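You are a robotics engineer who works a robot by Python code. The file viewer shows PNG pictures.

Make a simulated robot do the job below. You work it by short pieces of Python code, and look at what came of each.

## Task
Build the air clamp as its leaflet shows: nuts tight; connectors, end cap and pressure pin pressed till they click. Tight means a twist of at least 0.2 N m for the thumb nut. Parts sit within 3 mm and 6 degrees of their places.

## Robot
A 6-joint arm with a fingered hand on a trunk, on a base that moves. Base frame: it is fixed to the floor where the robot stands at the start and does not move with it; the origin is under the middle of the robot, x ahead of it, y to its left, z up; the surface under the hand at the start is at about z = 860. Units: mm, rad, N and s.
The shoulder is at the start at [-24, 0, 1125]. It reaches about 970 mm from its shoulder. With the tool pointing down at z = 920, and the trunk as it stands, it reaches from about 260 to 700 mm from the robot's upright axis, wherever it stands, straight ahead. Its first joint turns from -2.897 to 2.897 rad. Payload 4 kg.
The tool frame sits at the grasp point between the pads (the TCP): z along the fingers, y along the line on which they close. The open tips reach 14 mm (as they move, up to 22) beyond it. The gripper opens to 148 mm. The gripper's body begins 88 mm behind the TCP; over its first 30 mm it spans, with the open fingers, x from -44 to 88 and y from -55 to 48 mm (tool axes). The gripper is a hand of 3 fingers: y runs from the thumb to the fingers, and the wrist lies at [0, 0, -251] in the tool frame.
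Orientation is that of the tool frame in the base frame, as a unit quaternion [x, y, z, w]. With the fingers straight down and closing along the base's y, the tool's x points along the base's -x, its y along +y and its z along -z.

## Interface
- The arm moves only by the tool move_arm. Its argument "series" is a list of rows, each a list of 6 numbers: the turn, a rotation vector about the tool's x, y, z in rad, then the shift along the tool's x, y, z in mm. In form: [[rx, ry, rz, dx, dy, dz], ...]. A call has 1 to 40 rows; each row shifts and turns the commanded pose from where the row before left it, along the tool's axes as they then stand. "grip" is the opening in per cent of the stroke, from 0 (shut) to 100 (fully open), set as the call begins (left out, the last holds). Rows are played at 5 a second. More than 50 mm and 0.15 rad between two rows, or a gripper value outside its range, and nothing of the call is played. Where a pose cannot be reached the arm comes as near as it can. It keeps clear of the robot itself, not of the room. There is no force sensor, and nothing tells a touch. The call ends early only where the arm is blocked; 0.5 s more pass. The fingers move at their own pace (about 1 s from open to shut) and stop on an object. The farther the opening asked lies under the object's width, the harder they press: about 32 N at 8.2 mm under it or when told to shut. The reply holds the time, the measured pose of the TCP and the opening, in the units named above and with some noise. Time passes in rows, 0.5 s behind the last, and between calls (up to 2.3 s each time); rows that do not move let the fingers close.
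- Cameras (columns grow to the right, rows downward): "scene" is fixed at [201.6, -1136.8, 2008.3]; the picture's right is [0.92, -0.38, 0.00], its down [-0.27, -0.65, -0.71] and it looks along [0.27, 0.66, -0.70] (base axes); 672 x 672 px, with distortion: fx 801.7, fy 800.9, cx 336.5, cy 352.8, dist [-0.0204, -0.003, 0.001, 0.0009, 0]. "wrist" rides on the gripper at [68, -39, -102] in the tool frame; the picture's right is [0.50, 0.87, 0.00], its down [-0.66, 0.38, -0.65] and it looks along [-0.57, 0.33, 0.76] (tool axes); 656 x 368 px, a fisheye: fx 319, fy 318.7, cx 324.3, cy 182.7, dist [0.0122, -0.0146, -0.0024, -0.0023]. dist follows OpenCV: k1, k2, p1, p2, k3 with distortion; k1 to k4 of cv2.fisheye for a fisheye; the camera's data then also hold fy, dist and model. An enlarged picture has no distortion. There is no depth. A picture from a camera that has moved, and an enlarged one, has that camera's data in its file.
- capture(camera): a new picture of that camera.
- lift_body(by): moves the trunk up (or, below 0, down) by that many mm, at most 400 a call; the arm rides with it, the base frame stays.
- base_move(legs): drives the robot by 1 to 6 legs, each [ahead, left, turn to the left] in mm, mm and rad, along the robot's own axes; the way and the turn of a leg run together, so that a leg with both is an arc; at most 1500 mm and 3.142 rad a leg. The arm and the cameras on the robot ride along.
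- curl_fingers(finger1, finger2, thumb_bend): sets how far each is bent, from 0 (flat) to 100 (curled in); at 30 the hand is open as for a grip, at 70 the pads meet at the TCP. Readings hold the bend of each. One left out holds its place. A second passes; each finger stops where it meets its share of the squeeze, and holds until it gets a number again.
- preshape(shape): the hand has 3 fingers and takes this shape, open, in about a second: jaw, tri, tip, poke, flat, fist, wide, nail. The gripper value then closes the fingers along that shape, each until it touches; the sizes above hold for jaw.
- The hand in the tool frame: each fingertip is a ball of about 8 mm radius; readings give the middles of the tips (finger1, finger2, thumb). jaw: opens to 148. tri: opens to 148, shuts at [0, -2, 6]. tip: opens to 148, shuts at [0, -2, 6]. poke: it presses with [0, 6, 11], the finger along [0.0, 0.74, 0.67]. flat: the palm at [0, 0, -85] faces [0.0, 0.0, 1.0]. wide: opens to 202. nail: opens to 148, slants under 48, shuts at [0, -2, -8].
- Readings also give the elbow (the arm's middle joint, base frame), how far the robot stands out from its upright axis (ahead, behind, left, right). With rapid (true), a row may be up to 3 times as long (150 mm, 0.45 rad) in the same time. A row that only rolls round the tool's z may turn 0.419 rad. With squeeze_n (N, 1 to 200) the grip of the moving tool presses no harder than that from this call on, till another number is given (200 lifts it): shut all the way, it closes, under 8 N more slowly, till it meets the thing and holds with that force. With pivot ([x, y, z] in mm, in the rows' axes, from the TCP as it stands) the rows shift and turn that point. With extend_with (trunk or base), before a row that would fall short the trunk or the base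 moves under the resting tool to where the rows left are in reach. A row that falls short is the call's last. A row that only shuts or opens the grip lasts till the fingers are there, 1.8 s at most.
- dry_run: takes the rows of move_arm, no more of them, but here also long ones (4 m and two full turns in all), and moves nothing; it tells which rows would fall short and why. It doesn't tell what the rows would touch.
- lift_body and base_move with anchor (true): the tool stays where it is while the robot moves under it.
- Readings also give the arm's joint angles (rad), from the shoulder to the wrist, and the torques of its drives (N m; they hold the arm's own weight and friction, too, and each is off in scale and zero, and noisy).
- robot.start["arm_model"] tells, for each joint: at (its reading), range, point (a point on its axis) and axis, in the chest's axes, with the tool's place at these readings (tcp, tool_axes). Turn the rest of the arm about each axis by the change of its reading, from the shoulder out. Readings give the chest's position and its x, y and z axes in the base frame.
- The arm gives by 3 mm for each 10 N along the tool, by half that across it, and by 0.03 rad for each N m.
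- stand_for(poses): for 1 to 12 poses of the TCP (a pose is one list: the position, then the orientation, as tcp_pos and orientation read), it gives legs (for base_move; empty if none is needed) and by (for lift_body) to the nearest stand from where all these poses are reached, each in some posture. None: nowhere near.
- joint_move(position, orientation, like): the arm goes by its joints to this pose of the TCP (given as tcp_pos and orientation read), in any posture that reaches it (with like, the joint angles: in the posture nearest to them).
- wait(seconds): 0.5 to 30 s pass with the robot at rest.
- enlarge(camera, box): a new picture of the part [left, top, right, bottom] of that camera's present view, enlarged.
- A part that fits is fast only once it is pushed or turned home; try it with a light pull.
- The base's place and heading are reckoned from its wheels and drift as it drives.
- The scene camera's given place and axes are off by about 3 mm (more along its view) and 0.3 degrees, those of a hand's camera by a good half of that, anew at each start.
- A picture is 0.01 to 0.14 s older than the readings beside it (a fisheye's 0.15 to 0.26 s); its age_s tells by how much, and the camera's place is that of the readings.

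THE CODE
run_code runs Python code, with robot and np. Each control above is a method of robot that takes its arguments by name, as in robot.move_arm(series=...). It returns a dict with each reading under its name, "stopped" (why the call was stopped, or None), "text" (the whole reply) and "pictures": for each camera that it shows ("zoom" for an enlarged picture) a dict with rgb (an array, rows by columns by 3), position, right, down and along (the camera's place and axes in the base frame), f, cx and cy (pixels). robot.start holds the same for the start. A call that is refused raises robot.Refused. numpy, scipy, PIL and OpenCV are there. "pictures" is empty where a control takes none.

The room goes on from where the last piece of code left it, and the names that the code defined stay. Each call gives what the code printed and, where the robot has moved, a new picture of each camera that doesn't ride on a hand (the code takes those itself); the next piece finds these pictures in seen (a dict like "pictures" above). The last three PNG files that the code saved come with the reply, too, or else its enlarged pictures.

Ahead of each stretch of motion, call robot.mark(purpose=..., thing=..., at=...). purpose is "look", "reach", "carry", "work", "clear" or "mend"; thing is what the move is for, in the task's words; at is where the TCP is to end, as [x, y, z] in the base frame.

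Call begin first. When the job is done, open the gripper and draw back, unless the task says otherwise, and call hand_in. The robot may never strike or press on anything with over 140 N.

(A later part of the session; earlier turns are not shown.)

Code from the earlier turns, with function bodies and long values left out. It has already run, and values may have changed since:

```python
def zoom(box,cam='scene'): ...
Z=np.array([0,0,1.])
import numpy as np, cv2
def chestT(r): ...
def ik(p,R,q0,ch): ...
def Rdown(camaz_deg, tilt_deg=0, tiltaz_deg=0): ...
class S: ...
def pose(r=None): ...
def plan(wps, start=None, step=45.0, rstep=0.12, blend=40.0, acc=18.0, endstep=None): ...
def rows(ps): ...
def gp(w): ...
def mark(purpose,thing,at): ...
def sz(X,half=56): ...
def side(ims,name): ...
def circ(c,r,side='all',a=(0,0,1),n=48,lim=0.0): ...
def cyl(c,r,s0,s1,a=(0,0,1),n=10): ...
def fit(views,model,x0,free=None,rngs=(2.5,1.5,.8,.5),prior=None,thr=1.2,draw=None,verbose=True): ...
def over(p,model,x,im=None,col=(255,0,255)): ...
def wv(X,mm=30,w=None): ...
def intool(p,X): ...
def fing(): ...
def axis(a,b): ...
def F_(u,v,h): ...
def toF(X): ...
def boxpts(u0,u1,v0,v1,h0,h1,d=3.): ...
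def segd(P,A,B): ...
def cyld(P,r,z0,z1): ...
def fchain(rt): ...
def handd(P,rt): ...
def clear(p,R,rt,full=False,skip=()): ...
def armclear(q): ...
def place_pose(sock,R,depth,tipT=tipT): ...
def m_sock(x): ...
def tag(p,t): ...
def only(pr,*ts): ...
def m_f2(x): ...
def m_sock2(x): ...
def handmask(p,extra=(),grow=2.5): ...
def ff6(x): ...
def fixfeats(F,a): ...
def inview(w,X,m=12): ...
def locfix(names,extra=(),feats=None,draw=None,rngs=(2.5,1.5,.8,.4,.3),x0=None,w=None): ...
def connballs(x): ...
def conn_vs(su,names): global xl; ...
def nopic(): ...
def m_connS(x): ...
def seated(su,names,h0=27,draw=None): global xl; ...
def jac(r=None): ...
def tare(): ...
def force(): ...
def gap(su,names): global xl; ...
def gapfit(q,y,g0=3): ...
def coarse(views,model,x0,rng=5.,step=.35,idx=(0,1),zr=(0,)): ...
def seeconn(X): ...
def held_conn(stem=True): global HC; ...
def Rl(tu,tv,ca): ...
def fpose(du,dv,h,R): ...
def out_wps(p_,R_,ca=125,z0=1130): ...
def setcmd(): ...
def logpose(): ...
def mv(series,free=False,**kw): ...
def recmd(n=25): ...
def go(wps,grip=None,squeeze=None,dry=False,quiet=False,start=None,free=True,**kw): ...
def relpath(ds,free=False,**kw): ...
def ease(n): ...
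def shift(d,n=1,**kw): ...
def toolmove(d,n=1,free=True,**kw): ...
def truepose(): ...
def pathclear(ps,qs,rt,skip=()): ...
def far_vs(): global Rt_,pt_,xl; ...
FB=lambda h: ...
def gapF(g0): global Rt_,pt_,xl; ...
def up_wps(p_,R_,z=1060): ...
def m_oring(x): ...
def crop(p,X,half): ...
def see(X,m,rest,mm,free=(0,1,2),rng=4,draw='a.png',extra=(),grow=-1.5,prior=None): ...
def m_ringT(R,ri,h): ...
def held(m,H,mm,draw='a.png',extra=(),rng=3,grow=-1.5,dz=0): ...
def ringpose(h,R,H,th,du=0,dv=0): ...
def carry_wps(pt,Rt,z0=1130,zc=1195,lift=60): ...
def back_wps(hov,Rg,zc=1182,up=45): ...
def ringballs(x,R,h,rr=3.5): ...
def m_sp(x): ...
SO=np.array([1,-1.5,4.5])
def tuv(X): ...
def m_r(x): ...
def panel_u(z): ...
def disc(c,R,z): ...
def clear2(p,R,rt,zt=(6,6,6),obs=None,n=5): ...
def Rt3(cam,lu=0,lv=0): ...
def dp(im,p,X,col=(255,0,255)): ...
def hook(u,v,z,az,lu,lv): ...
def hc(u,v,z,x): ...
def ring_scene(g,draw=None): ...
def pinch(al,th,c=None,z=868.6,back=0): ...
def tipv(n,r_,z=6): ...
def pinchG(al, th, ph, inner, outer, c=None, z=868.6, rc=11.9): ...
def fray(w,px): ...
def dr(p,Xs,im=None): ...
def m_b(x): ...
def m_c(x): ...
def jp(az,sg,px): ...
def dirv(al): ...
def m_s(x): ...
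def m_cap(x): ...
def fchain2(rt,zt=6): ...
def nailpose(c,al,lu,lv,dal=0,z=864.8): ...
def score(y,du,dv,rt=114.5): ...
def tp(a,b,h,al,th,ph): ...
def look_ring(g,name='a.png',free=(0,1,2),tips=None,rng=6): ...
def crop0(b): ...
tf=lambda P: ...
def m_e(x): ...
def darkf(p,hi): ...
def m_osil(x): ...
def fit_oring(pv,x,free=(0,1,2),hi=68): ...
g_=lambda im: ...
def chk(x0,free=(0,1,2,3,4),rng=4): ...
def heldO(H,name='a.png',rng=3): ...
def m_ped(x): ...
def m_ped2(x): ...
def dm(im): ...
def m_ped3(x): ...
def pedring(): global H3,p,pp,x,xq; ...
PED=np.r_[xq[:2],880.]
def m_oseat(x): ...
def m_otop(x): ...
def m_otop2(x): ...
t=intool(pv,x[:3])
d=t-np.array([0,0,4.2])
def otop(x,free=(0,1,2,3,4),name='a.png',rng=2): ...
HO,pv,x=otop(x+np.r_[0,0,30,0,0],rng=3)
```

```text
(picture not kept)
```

```python
Rt=Rl(0,0,120);pt,_=ringpose(128,Rt,HO,4)
print(pt,HO)
wps=carry_wps(pt,Rt,lift=40)
ps,qs=go(wps,dry=True,step=40,acc=12)
pathclear(ps,qs,38)
print([ (tuv(a).round().tolist(),armclear(q)) for (a,B),q in list(zip(ps,qs))[::3]])
for h in (60,30,16,12,10):
    a,_=ringpose(h,Rt,HO,4);q,e=ik(a,Rt,qs[-1],chestT(S.r));print(h,clear(a,Rt,36,True),clear(a,Rt,41,True)[:2],armclear(q))
```

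```text
[ 707.18  374.97 1029.56] (array([-0.1 , -0.73,  4.06]), array([ 0., -0., -1.]))
ik err 0.0 margins [1.81, 1.36, 0.75, 2.66, 0.34, 2.05] end [-0.42, 0.54, 0.0, 0.97, -0.08, 1.45, 0.39] rows 30
every row is in reach
min clear (18.0, 'r4', 'f2') at row 30 of 30 | leaflet 58.7 at 18
[([460.0, -395.0, 914.0], 62.3), ([462.0, -394.0, 983.0], 65.9), ([470.0, -387.0, 1098.0], 96.7), ([508.0, -345.0, 1165.0], 79.4), ([552.0, -276.0, 1202.0], 63.9), ([573.0, -164.0, 1200.0], 62.4), ([595.0, -50.0, 1197.0], 58.7), ([620.0, 61.0, 1190.0], 58.9), ([677.0, 147.0, 1142.0], 76.7), ([737.0, 228.0, 1089.0], 138.0), ([765.0, 236.0, 1030.0], 100.5)]
60 [(-0.1, 'r4', 'f2'), (0.2, 'r2', 'f1'), (24.0, 'r1', 'th'), (24.0, 'r3', 'th'), (34.9, 'post', 'f2')] [(-0.1, 'r4', 'f2'), (0.3, 'r2', 'f1')] 70.6
30 [(-0.6, 'r4', 'f2'), (-0.3, 'r2', 'f1'), (18.3, 'r2', 'palm'), (18.3, 'r4', 'palm'), (18.5, 'r1', 'palm')] [(-0.6, 'r4', 'f2'), (-0.3, 'r2', 'f1')] 55.7
16 [(-0.7, 'r4', 'f2'), (-0.2, 'r2', 'f1'), (4.8, 'r2', 'palm'), (4.9, 'r4', 'palm'), (5.3, 'r1', 'palm')] [(-0.6, 'r4', 'f2'), (-0.3, 'r2', 'f1')] 48.6
12 [(-0.6, 'r4', 'f2'), (-0.3, 'r2', 'f1'), (1.5, 'r2', 'palm'), (1.6, 'r4', 'palm'), (2.3, 'r1', 'palm')] [(-0.6, 'r4', 'f2'), (-0.3, 'r2', 'f1')] 46.5
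10 [(-0.7, 'r4', 'f2'), (-0.2, 'r2', 'f1'), (0.5, 'r2', 'palm'), (0.6, 'r4', 'palm'), (1.5, 'r1', 'palm')] [(-0.6, 'r4', 'f2'), (-0.3, 'r2', 'f1')] 45.5
at 190 s; pictures: scene
```

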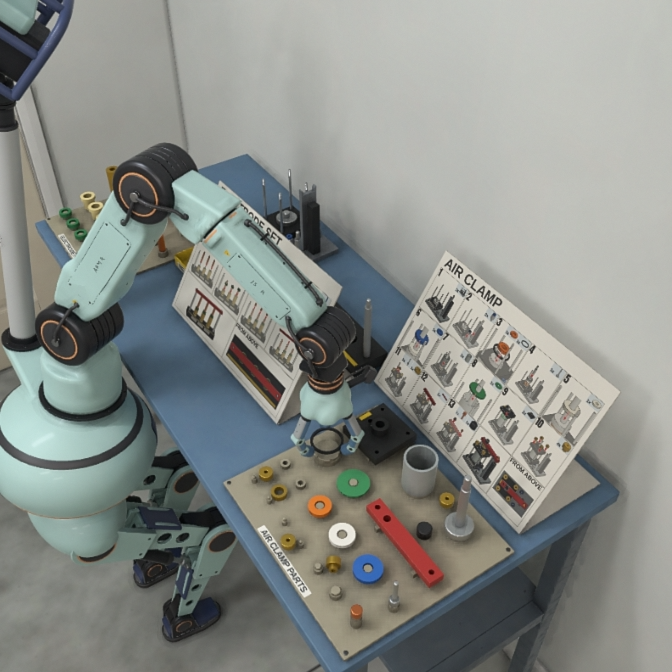

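```python
mark('carry','O-ring',pt)
ps1=plan(wps[:2],start=S.cmd,step=40,acc=12)
mv(rows(ps1),free=True)
xg=np.r_[pose()[0]+pose()[1]@HO[0],0,0];H_,pv,x=otop(xg)
assert abs(H_[0][2]-HO[0][2])<.7 and np.hypot(*H_[1][:2])<.03
go(wps[2:],step=40,acc=12);fing();tare()
xg=np.r_[pose()[0]+pose()[1]@HO[0],0,0];HO,pv,x=otop(xg)
xl=locfix(['r1lo','r2lo','r3lo','r4lo','r1hi','r2hi','r3hi','r4hi','r1tip','r2tip','r3tip','r4tip','sNo','sFo'],extra=ringballs(x,27.2,4),draw='b.png');nopic()
```

```text
fit [533.74, -290.31, 1125.08, 0.37, -0.25] sd [0.02, 0.01, 0.04, 0.8, 0.75] n 176 / 220 inl 175 med 0.031
in tool [ 0.1  -1.1   4.03] [0.004, -0.003, -1.0] t 192.2
at [ 708.3  376.6 1028.1] err [ 1.1  1.6 -1.5] rot err [4.0, 5.0, 2.0] cmd err [ 0.2  0.1 -0.1] w 57.3 t 197.4
tips [[30.8, 17.4, 5.6], [-29.6, 17.0, 6.0], [0.1, -36.5, 5.5]] centre [ 0.7 -1.2  5.7] r 35.3 w 57.3 [55.0, 56.0, 54.0]
fit [707.12, 376.36, 1023.99, -11.28, -5.82] sd [0.02, 0.02, 0.04, 0.83, 0.84] n 166 / 220 inl 165 med 0.032
in tool [-0.   -1.19  4.11] [0.002, -0.018, -1.0] t 197.4
fit [707.22, 373.9, 891.42, 12.2, 0.63, 1.67] sd [0.01, 0.01, 0.02, 0.0, 0.07, 0.08] n 190 / 366 inl 188 med 0.015
[('r2lo', 24), ('r3lo', 11), ('r4lo', 24), ('r1hi', 20), ('r2hi', 16), ('r3hi', 0), ('r4hi', 20), ('r1tip', 35), ('r2tip', 0), ('r3tip', 0), ('r4tip', 1), ('sNo', 0), ('sFo', 33)]
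at 197 s; pictures: scene, a.png, b.png, n.png
```

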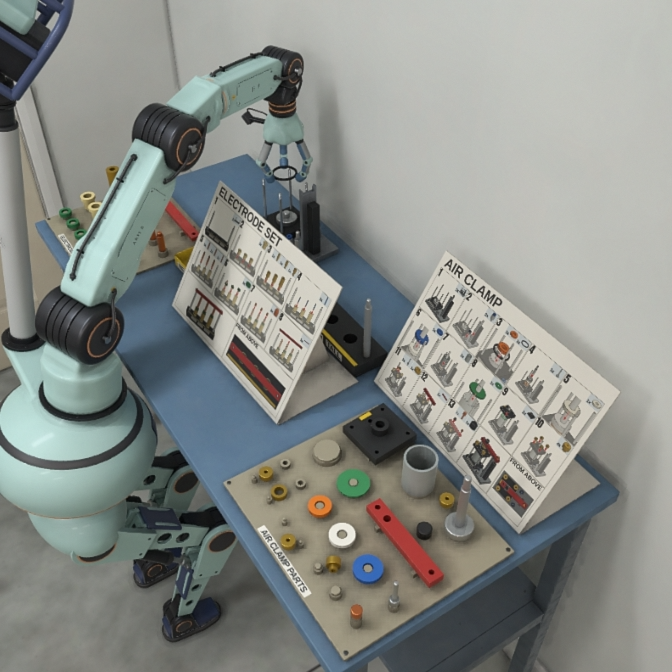

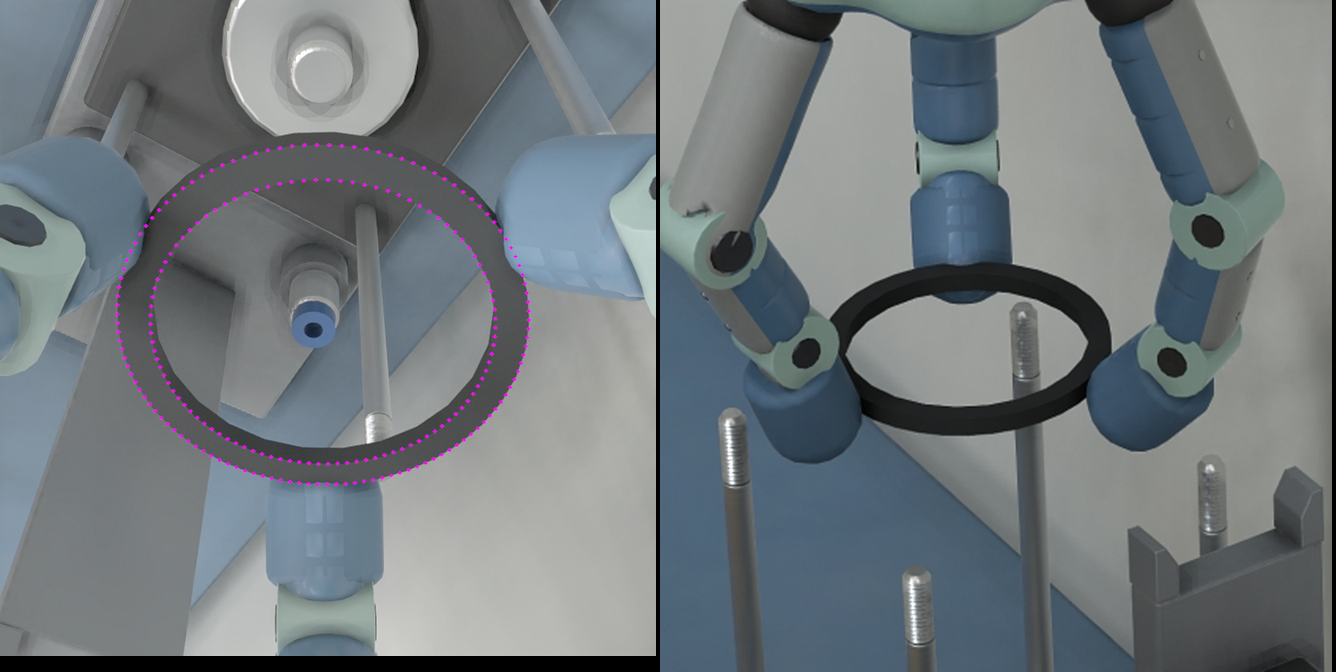

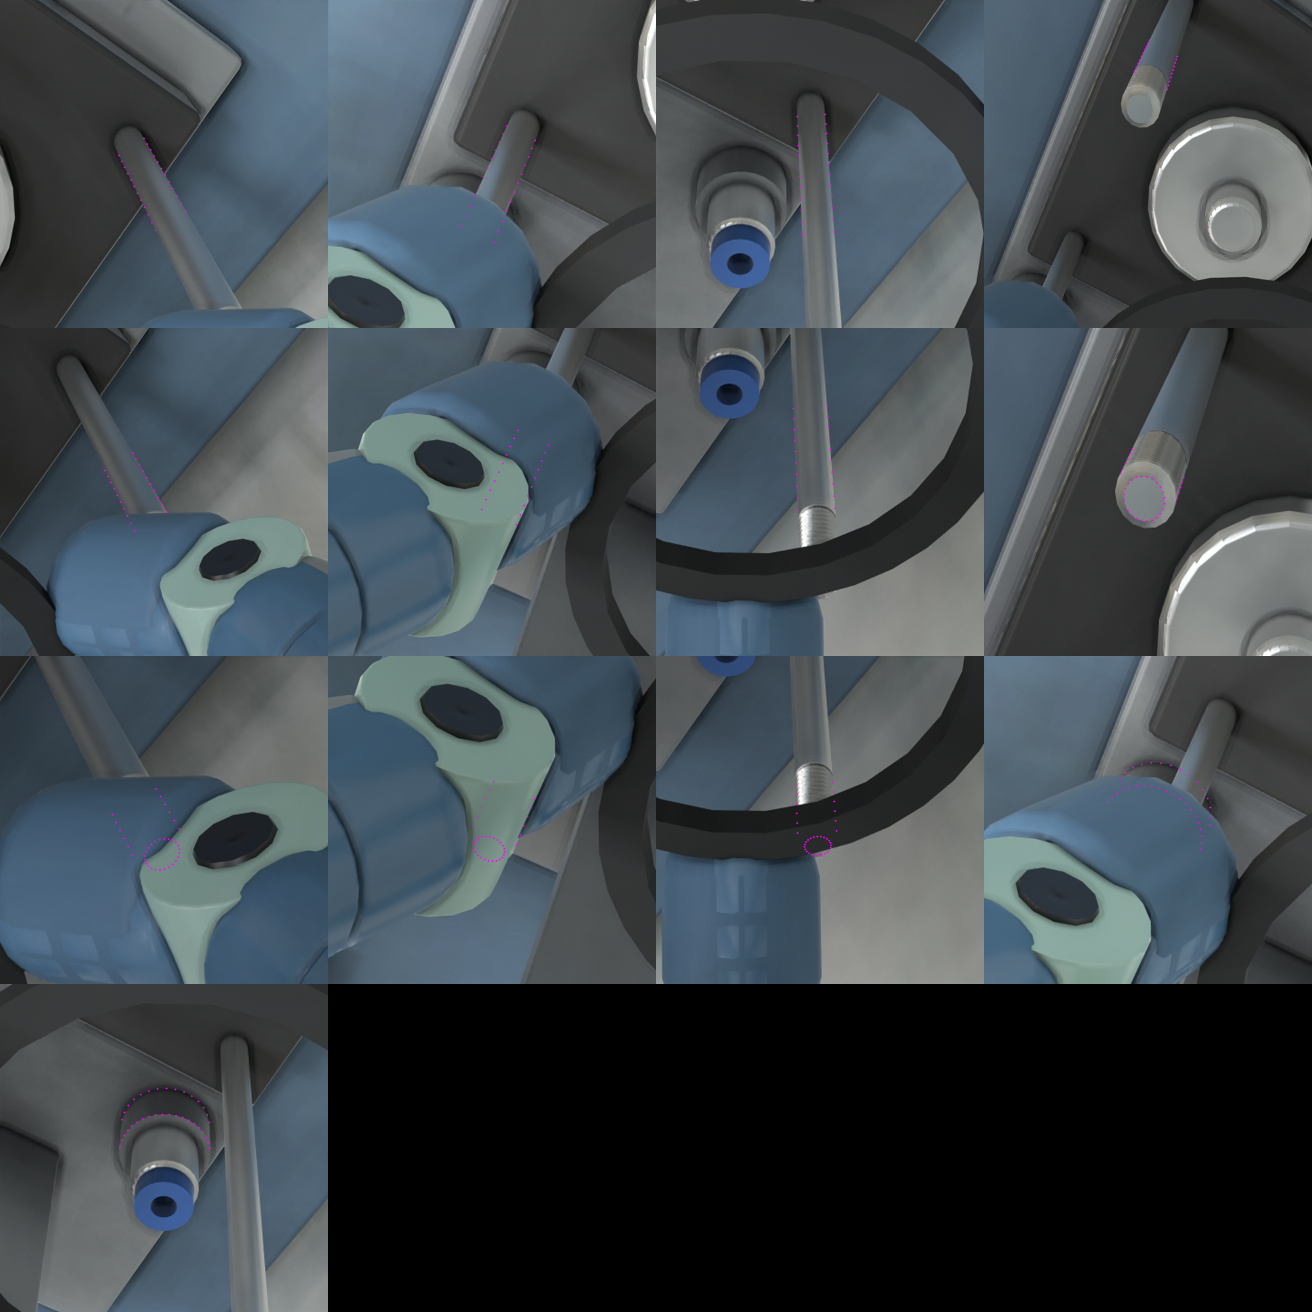

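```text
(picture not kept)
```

```python
def fixpt(u,v,h): return ff6(xl)[0](u,v,h)
d=fixpt(0,0,25+4)-x[:3];print(d)
mark('carry','O-ring',S.cmd[0]+d-Z*13)
dh=d*[1,1,0]
relpath([dh*.7+Z*-5,dh*.3+Z*-10]+[Z*(d[2]+15)*k for k in ease(6)]);force()
xg=np.r_[pose()[0]+pose()[1]@HO[0],0,0];HO,pv,x=otop(xg)
xl=locfix(['r1lo','r2lo','r3lo','r4lo','r1hi','r2hi','r3hi','r4hi','sNo','sFo'],extra=ringballs(x,27.2,4),draw='b.png',x0=xl);nopic()
print(x[:3]-xl[:3])
```

```text
[   0.15   -2.48 -103.58]
at [706.9, 372.7, 924.1] w 57.4 t 199.3
force on hand [-0.   0.3 -0.7] moment [ 0.04 -0.03  0.09]
fit [706.22, 372.54, 920.14, -16.21, -0.49] sd [0.03, 0.03, 0.07, 1.29, 1.21] n 157 / 220 inl 148 med 0.039
in tool [-0.03 -0.71  3.96] [0.007, -0.014, -1.0] t 199.3
fit [706.9, 373.74, 891.46, 12.04, 3.05, -3.47] sd [0.02, 0.03, 2.0, 0.01, 0.41, 0.26] n 58 / 246 inl 58 med 0.012
[('r1lo', 24), ('r2lo', 0), ('r3lo', 3), ('r4lo', 11), ('r1hi', 9), ('r2hi', 0), ('r3hi', 0), ('r4hi', 5), ('sNo', 0), ('sFo', 0)]
[-0.67 -1.21 28.68]
at 199 s; pictures: scene, a.png, b.png, n.png
```

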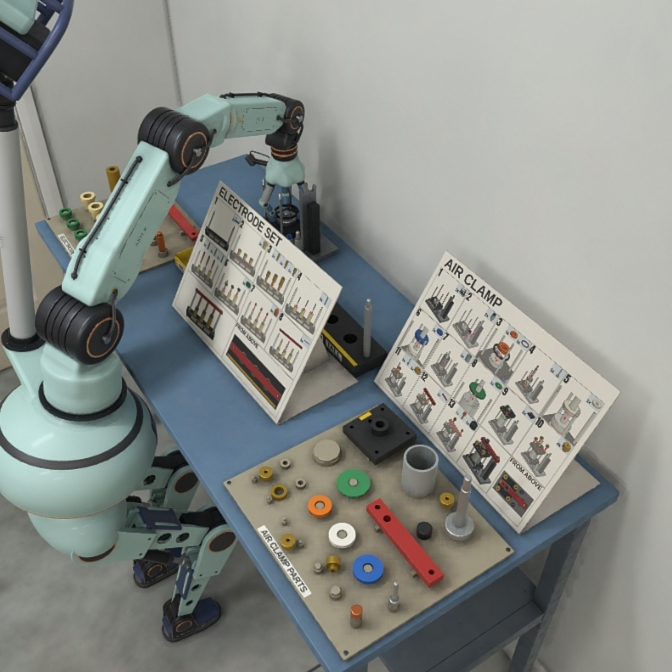

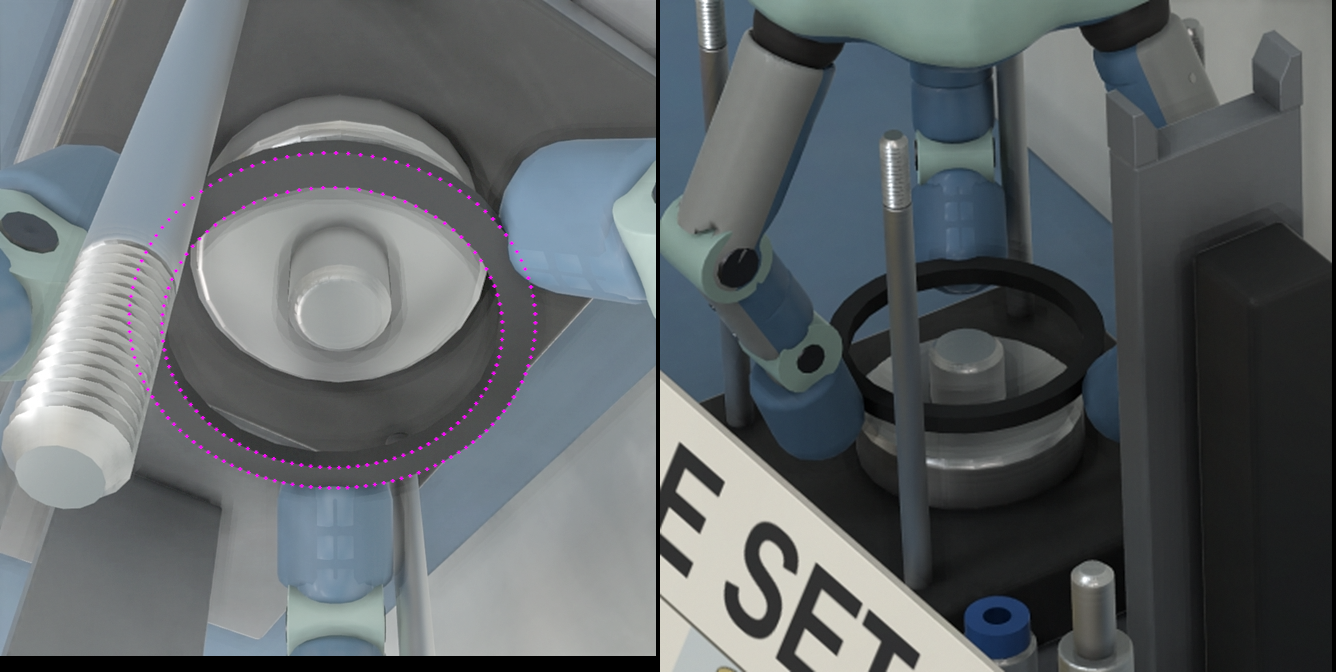

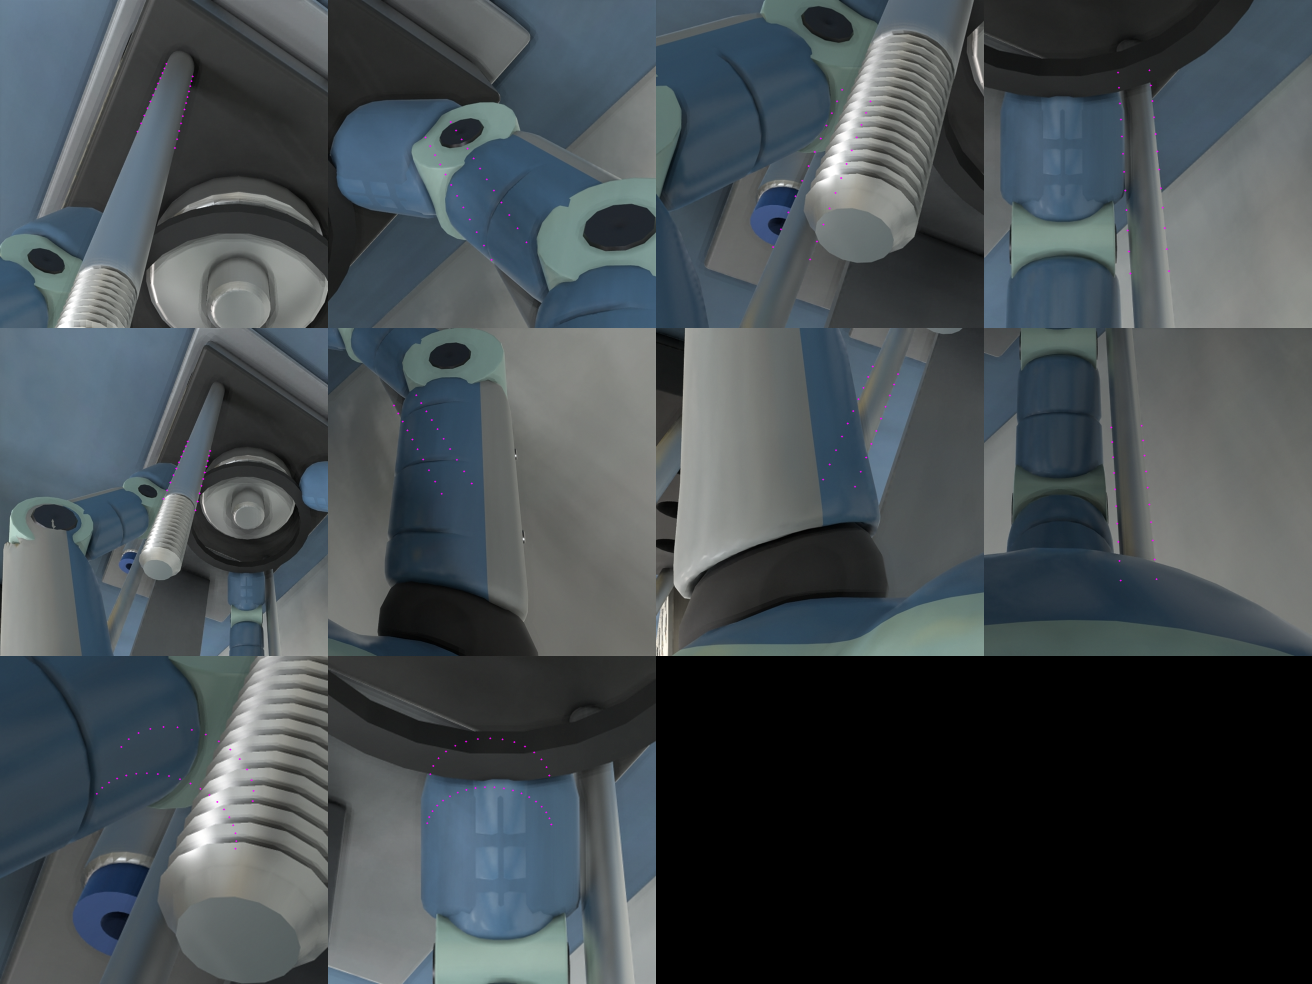

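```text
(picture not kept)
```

```python
def m_spig(x):
    c=x[:3];return [circ(c+Z*(9.6-1.3),24.4,'far',n=80,lim=.2),circ(c+Z*-2,24.4,'near',n=60,lim=.45),cyl(c,x[3],11,21,n=8),circ(c+Z*23.8,x[4],'all',n=30)]
ps_=handmask(wv(fixpt(0,0,12),mm=40),ringballs(x,27.2,4,rr=3.6)+[(fixpt(-36,36,h),3.5) for h in range(0,108,2)],grow=0)
xs=fit([ps_],m_spig,np.r_[xl[:3],7.9,6.5],free=[0,1,3,4],rngs=(1,.6,.4));print(x[:3]-xs[:3])
side([g_(over(ps_,m_spig,xs))],'a.png');nopic()
```

```text
fit [706.34, 374.2, 891.46, 7.83, 6.33] sd [0.05, 0.05, 0.05, 0.08] n 95 / 116 inl 62 med 0.093
[-0.12 -1.66 28.68]
at 199 s; pictures: a.png, n.png
```

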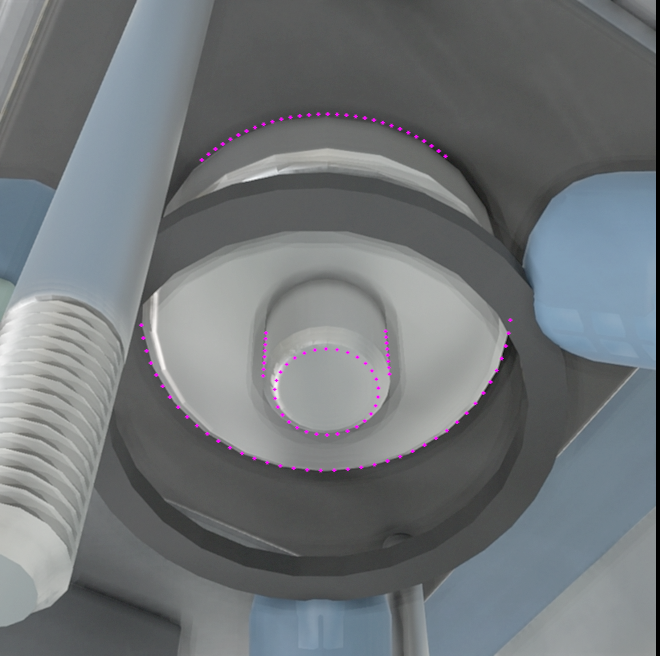

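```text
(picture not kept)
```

```python
d=np.array([.5,1.3,-14.]);relpath([d*[.7,.7,.35],d*[.3,.3,.4],d*[0,0,.25]]);force()
xg=np.r_[pose()[0]+pose()[1]@HO[0],0,0];HO,pv,x=otop(xg,name='b.png')
ps_=handmask(wv(fixpt(0,0,12),mm=40),ringballs(x,27.2,4,rr=3.2)+[(fixpt(-36,36,h),3.5) for h in range(0,108,2)],grow=0)
def m_peg(x):
    c=x[:3];return [cyl(c,7.83,11,21,n=8),circ(c+Z*23.8,6.3,'all',n=30),circ(c+Z*9.6,7.83,'near',n=30),circ(c+Z*8.3,24.2,'far',n=80,lim=.5)]
xs=coarse([ps_],m_peg,xl[:3],rng=2.5,step=.25);xs=fit([ps_],m_peg,xs,free=[0,1],rngs=(.8,.6,.4));print(x[:3]-xs[:3])
side([g_(over(ps_,m_peg,xs))],'a.png');nopic()
```

```text
at [705.7, 376.2, 912.4] w 57.5 t 200.3
force on hand [-0.3  0.2 -0.6] moment [-0.02 -0.16 -0.01]
fit [705.05, 376.0, 908.4, -13.17, -0.54] sd [0.03, 0.03, 0.05, 1.04, 1.09] n 161 / 220 inl 155 med 0.036
in tool [-0.07 -0.68  4.  ] [0.008, -0.014, -1.0] t 200.3
fit [707.12, 374.92, 891.46] sd [0.03, 0.03] n 85 / 101 inl 70 med 0.067
[-2.08  1.09 16.94]
at 200 s; pictures: scene, b.png, a.png, n.png
```

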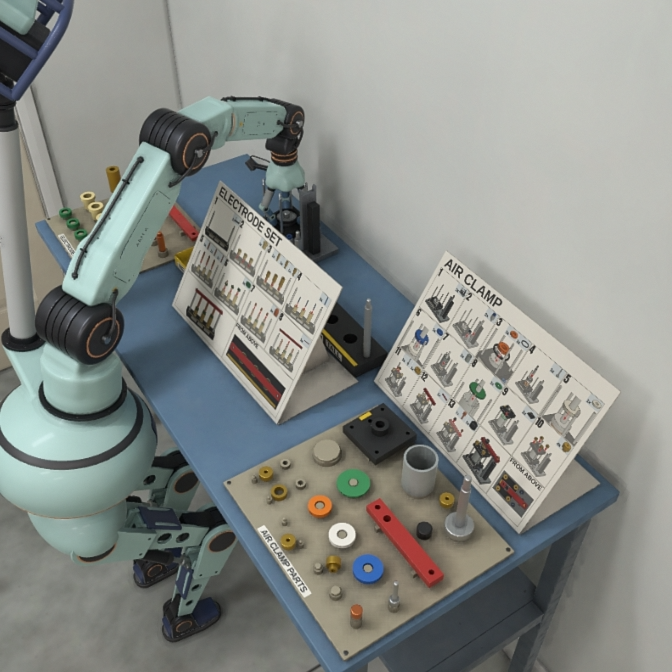

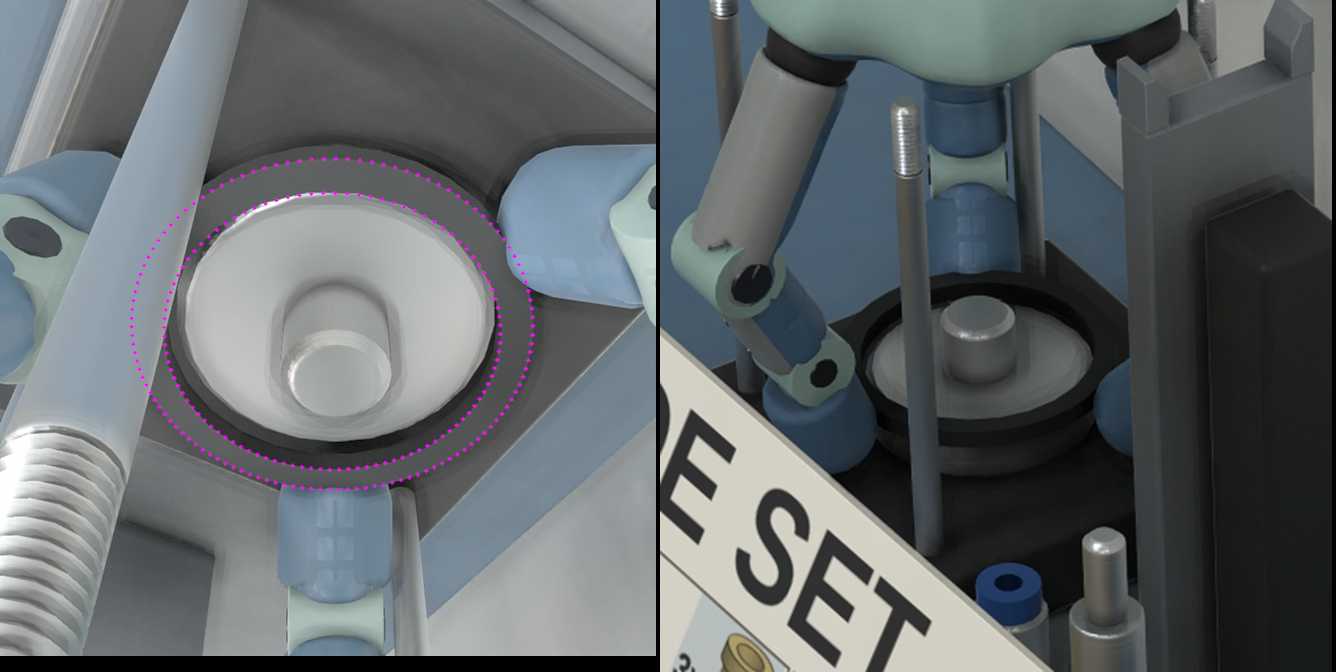

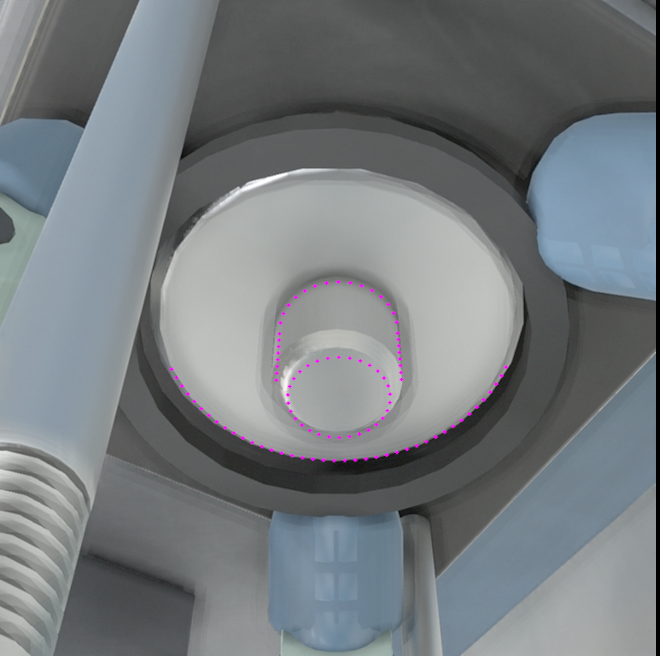

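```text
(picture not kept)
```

```python
relpath([[.7,.4,-2.2]]);force()
mark('clear','O-ring',S.cmd[0])
mv([[0]*6],grip=gp(68),squeeze_n=20);fing()
side([g_(wv(fixpt(0,0,5),mm=42)['rgb']),g_(sz(fixpt(0,0,10)-SO,26)['rgb'])],'a.png');nopic()
```

```text
at [707.4, 375.5, 910.6] w 57.1 t 200.8
force on hand [-1.   0.1  0.3] moment [ 0.15 -0.    0.07]
tips [[36.4, 20.1, 6.0], [-34.9, 19.2, 6.3], [-0.4, -41.8, 5.9]] centre [ 1.  -0.7  6.1] r 41.1 w 65.7 [52.0, 53.0, 52.0]
at 202 s; pictures: scene, a.png, n.png
```

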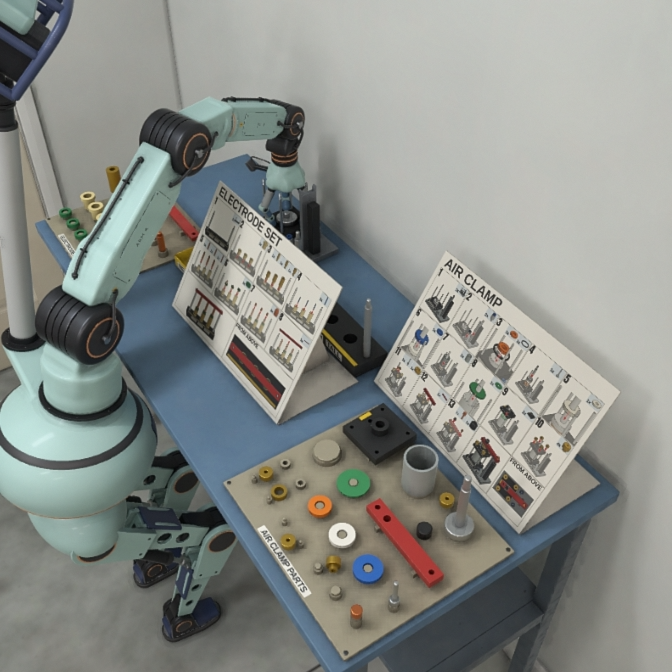

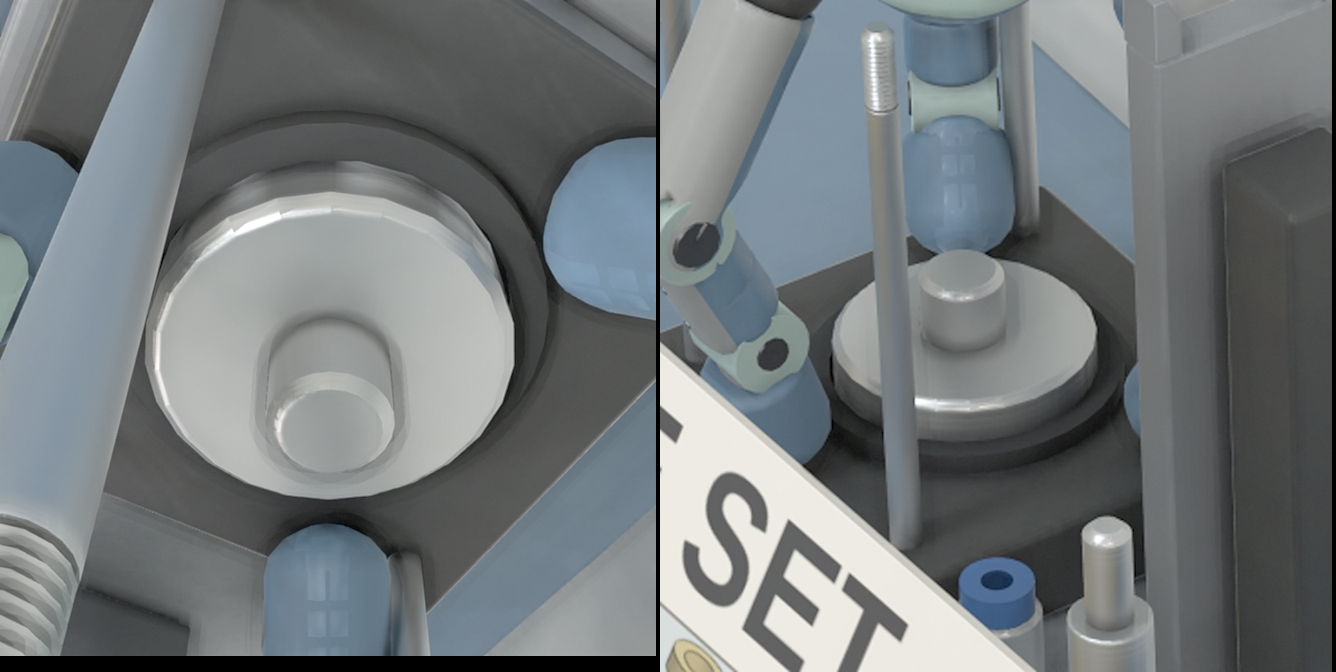

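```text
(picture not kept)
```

```python
PARTS={}
ims=[]
for nm,X,R,ri,t in (('orange',(475,-408,883),20,8.6,8),('white',(487,-475,883),22,8.6,8),('blue',(501,-548,883),24.3,8.6,8),('green',(546,-385,879.5),28.95,8.6,4)):
    q=sz(np.array(X)-SO,22)
    def m(x): return [circ(x[:3],x[3],'all',n=100),circ(x[:3]-Z*x[5],x[3],'near',n=80,lim=.3),circ(x[:3],x[4],'all',n=50)]
    x0=coarse([q],m,np.r_[np.array(X)-SO,R,ri,t],rng=5);xx=fit([q],m,x0,free=[0,1,3,4,5],rngs=(1.5,1,.6,.4));PARTS[nm]=xx.copy();PARTS[nm][:3]+=SO
    ims.append(cv2.resize(over(q,m,xx),(448,448)))
side(ims,'a.png')
side([zoom([425,290,535,400]),zoom([500,330,610,440])],'b.png');nopic()
```

```text
fit [473.87, -406.82, 878.5, 19.91, 8.59, 8.01] sd [0.0, 0.0, 0.0, 0.0, 0.01] n 190 / 190 inl 189 med 0.018
fit [486.51, -473.41, 878.5, 21.91, 8.59, 8.03] sd [0.0, 0.0, 0.0, 0.0, 0.01] n 190 / 190 inl 189 med 0.019
fit [500.27, -545.94, 878.5, 24.2, 8.6, 7.99] sd [0.0, 0.0, 0.0, 0.0, 0.02] n 190 / 190 inl 190 med 0.020
fit [545.37, -383.63, 875.0, 28.83, 8.59, 3.96] sd [0.01, 0.01, 0.01, 0.01, 0.02] n 190 / 190 inl 186 med 0.027
at 202 s; pictures: a.png, b.png, n.png
```

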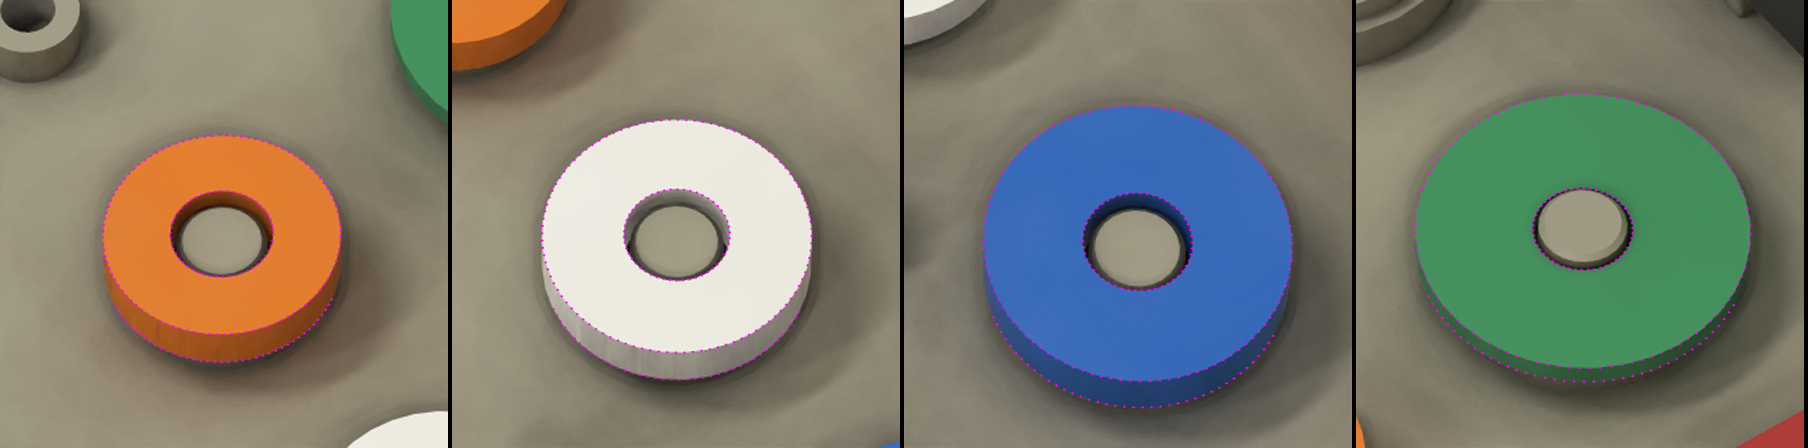

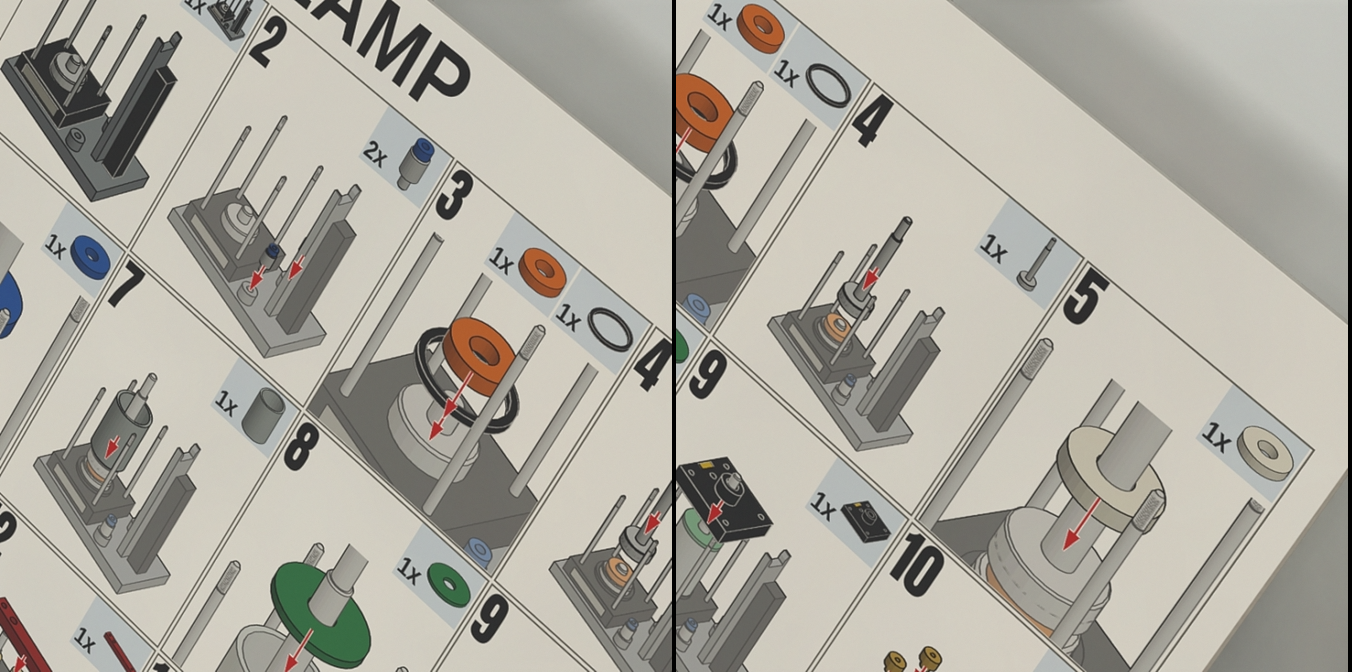

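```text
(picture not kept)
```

```python
def m_disc(nm):
    R,ri,t=PARTS[nm][3:6]
    def m(x):
        c=x[:3];a=axis(x[3],x[4]);return [circ(c,R,'all',a,n=110),circ(c,ri,'all',a,n=60),circ(c-a*t,R,'near',a,n=70,lim=.3)]
    return m
def seepart(nm,X,free=(0,1,2),rng=4,zr=(-3,-1.5,0,1.5,3),name='a.png',extra=(),ax=(0,0),scene=True):
    m=m_disc(nm);pv=handmask(wv(X,mm=PARTS[nm][3]*1.5),extra,grow=0)
    x=coarse([pv],m,np.r_[X,ax],rng=rng,step=.3,zr=zr);x=fit([pv],m,x,free=free,rngs=(.8,.5,.3))
    H=(intool(pv,x[:3]),pv['Rt'].T@axis(x[3],x[4]));print('in tool',H[0],H[1].round(3).tolist(),'t',S.r['time'])
    if name: side([g_(over(pv,m,x))]+([sz(x[:3]-SO,30)] if scene else []),name)
    nopic();return H,pv,x
Rg=Rdown(132);hov=PARTS['orange'][:3]+Z*42
wps=back_wps(hov,Rg)
ps,qs=go(wps,dry=True);pathclear(ps,qs,38)
assert min(armclear(q) for q in qs)>25
mark('reach','orange bumper',hov)
go(wps,grip=gp(54));tare()
H,pv,x=seepart('orange',PARTS['orange'][:3])
```

```text
ik err 0.0 margins [1.6, 1.35, 0.92, 2.65, 0.37, 1.64] end [1.23, 0.47, 0.0, 1.6, 0.21, 1.02, -1.37] rows 29
every row is in reach
min clear (-1.9, 'r2', 'f1') at row 0 of 29 | leaflet 43.6 at 12
at [ 475.6 -409.7  925.7] err [ 0.7 -1.4  0.7] rot err [0.0, 0.0, 6.0] cmd err [ 0.1 -0.1  0. ] w 53.2 t 208.1
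fit [473.81, -409.99, 882.55, 0.0, 0.0] sd [0.01, 0.01, 0.02] n 205 / 205 inl 204 med 0.019
in tool [ 0.09 -1.78 43.15] [0.0, -0.001, -1.0] t 208.1
at 208 s; pictures: scene, a.png, n.png
```

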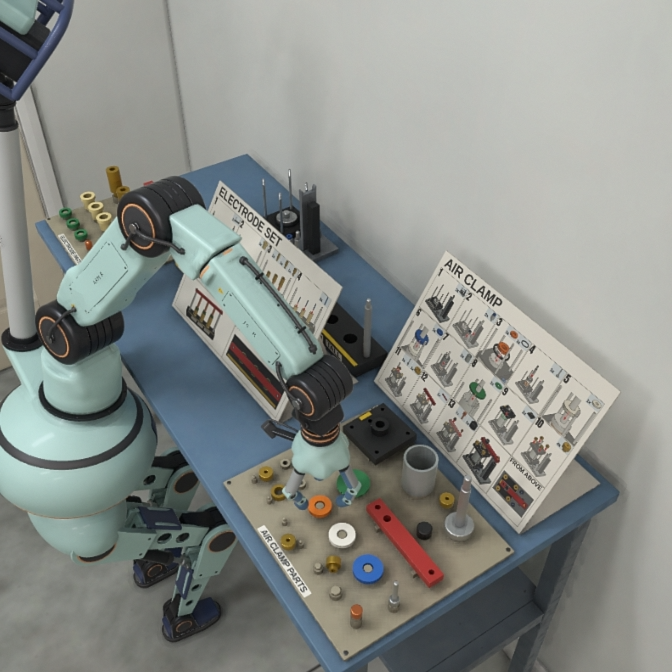

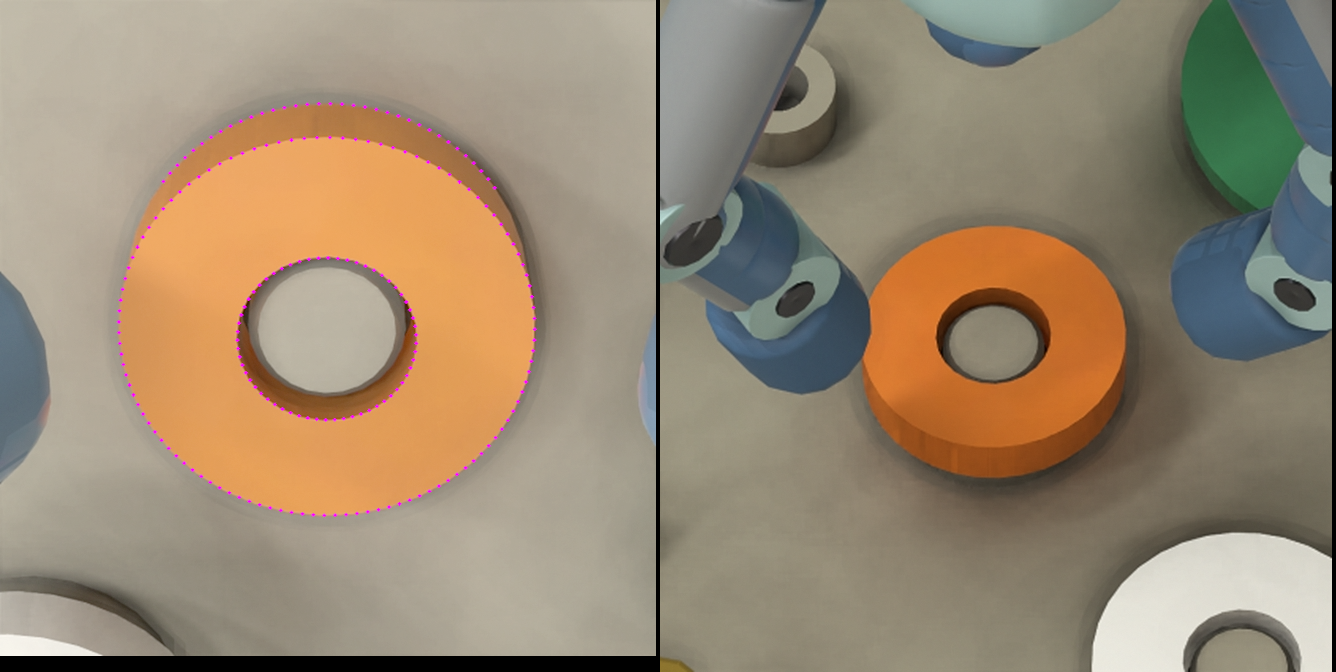

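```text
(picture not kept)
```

```python
def descend(H,zt,xy=(0,-.8),grip=None,squeeze=None):
    d=H[0]-np.array([*xy,zt])
    return mv([[0,0,0]+list(d*[a_,a_,b_]) for a_,b_ in ((.45,.17),(.4,.28),(.15,.28),(0,.18),(0,.09))],grip=grip,squeeze_n=squeeze)
def closeon(H,zt,w,sq,xy=(0,-.8),n=2):
    d=H[0]-np.array([*xy,zt]);d=d*(np.abs(d)>.45)
    r=mv([[0,0,0]+list(d)]+[[0]*6]*n,grip=gp(w),squeeze_n=sq);fing()
mark('reach','orange bumper',x[:3]+Z*3.3)
descend(H,3.0);force()
H,pv,x=seepart('orange',x[:3],name=None)
assert np.abs(H[0]-[0,-.8,3.]).max()<2.5
closeon(H,3.2,35.5,3.5)
H,pv,x=seepart('orange',x[:3],free=range(5),rng=2)
```

```text
force on hand [-0.5 -1.4  0.2] moment [ 0.4  -0.1   0.05]
fit [474.71, -408.82, 881.53, 0.0, 0.0] sd [0.01, 0.01, 0.02] n 198 / 205 inl 198 med 0.019
in tool [-0.9  -0.6   4.27] [-0.001, -0.0, -1.0] t 209.4
tips [[21.6, 13.8, 6.1], [-22.3, 12.9, 4.8], [0.9, -27.1, 5.6]] centre [-0.1 -0.9  5.5] r 26.2 w 37.9 [60.0, 61.0, 60.0]
fit [475.31, -409.63, 884.4, -3.44, -0.98] sd [0.01, 0.01, 0.02, 0.6, 0.6] n 150 / 205 inl 150 med 0.016
in tool [-0.43  0.42 -0.  ] [-0.001, -0.004, -1.0] t 210.5
at 210 s; pictures: scene, a.png, n.png
```

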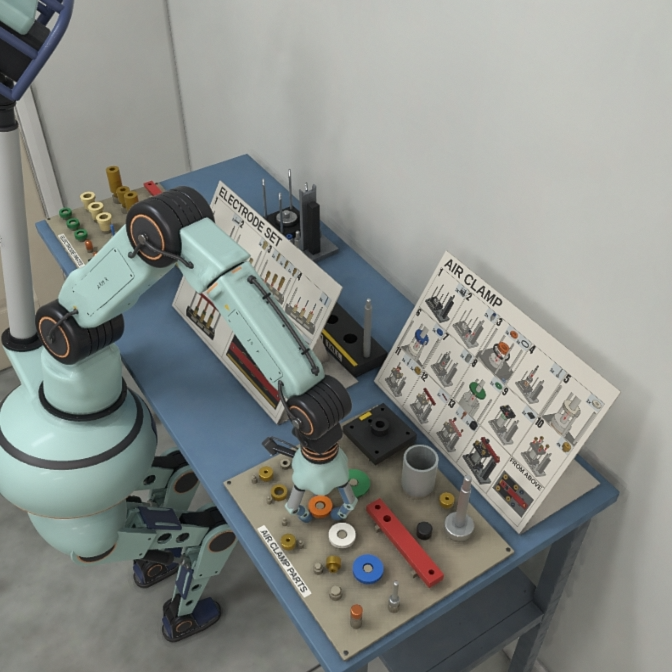

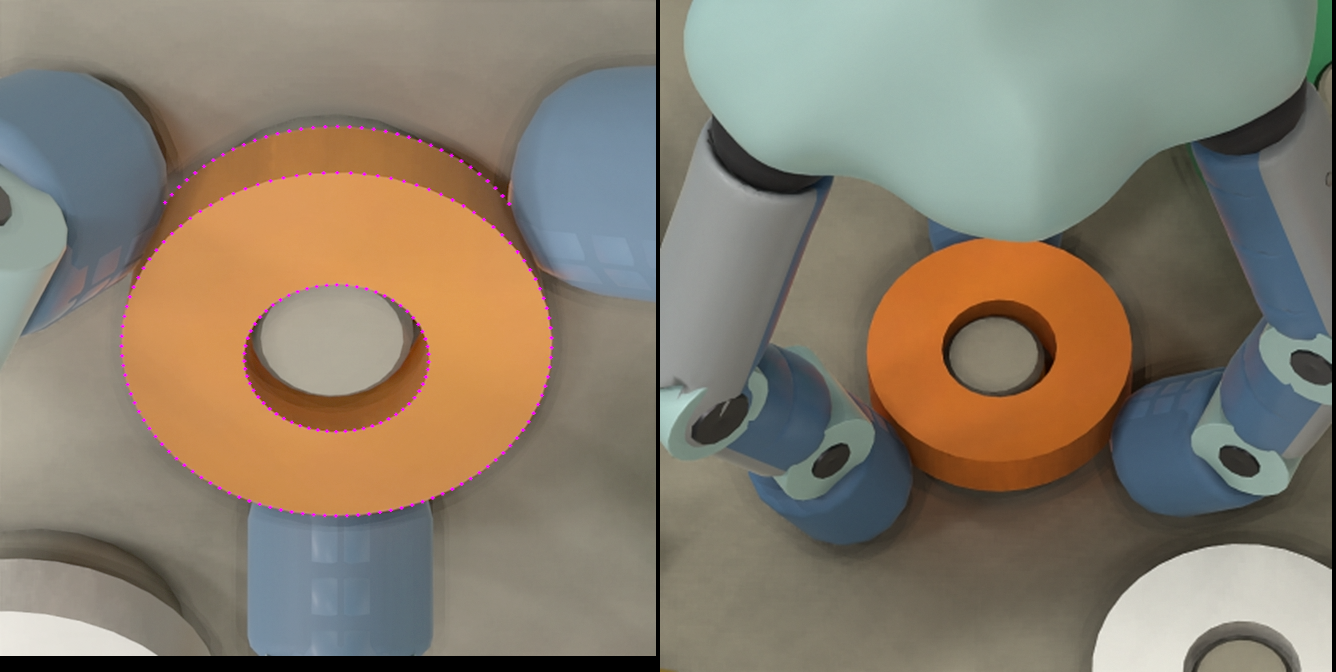

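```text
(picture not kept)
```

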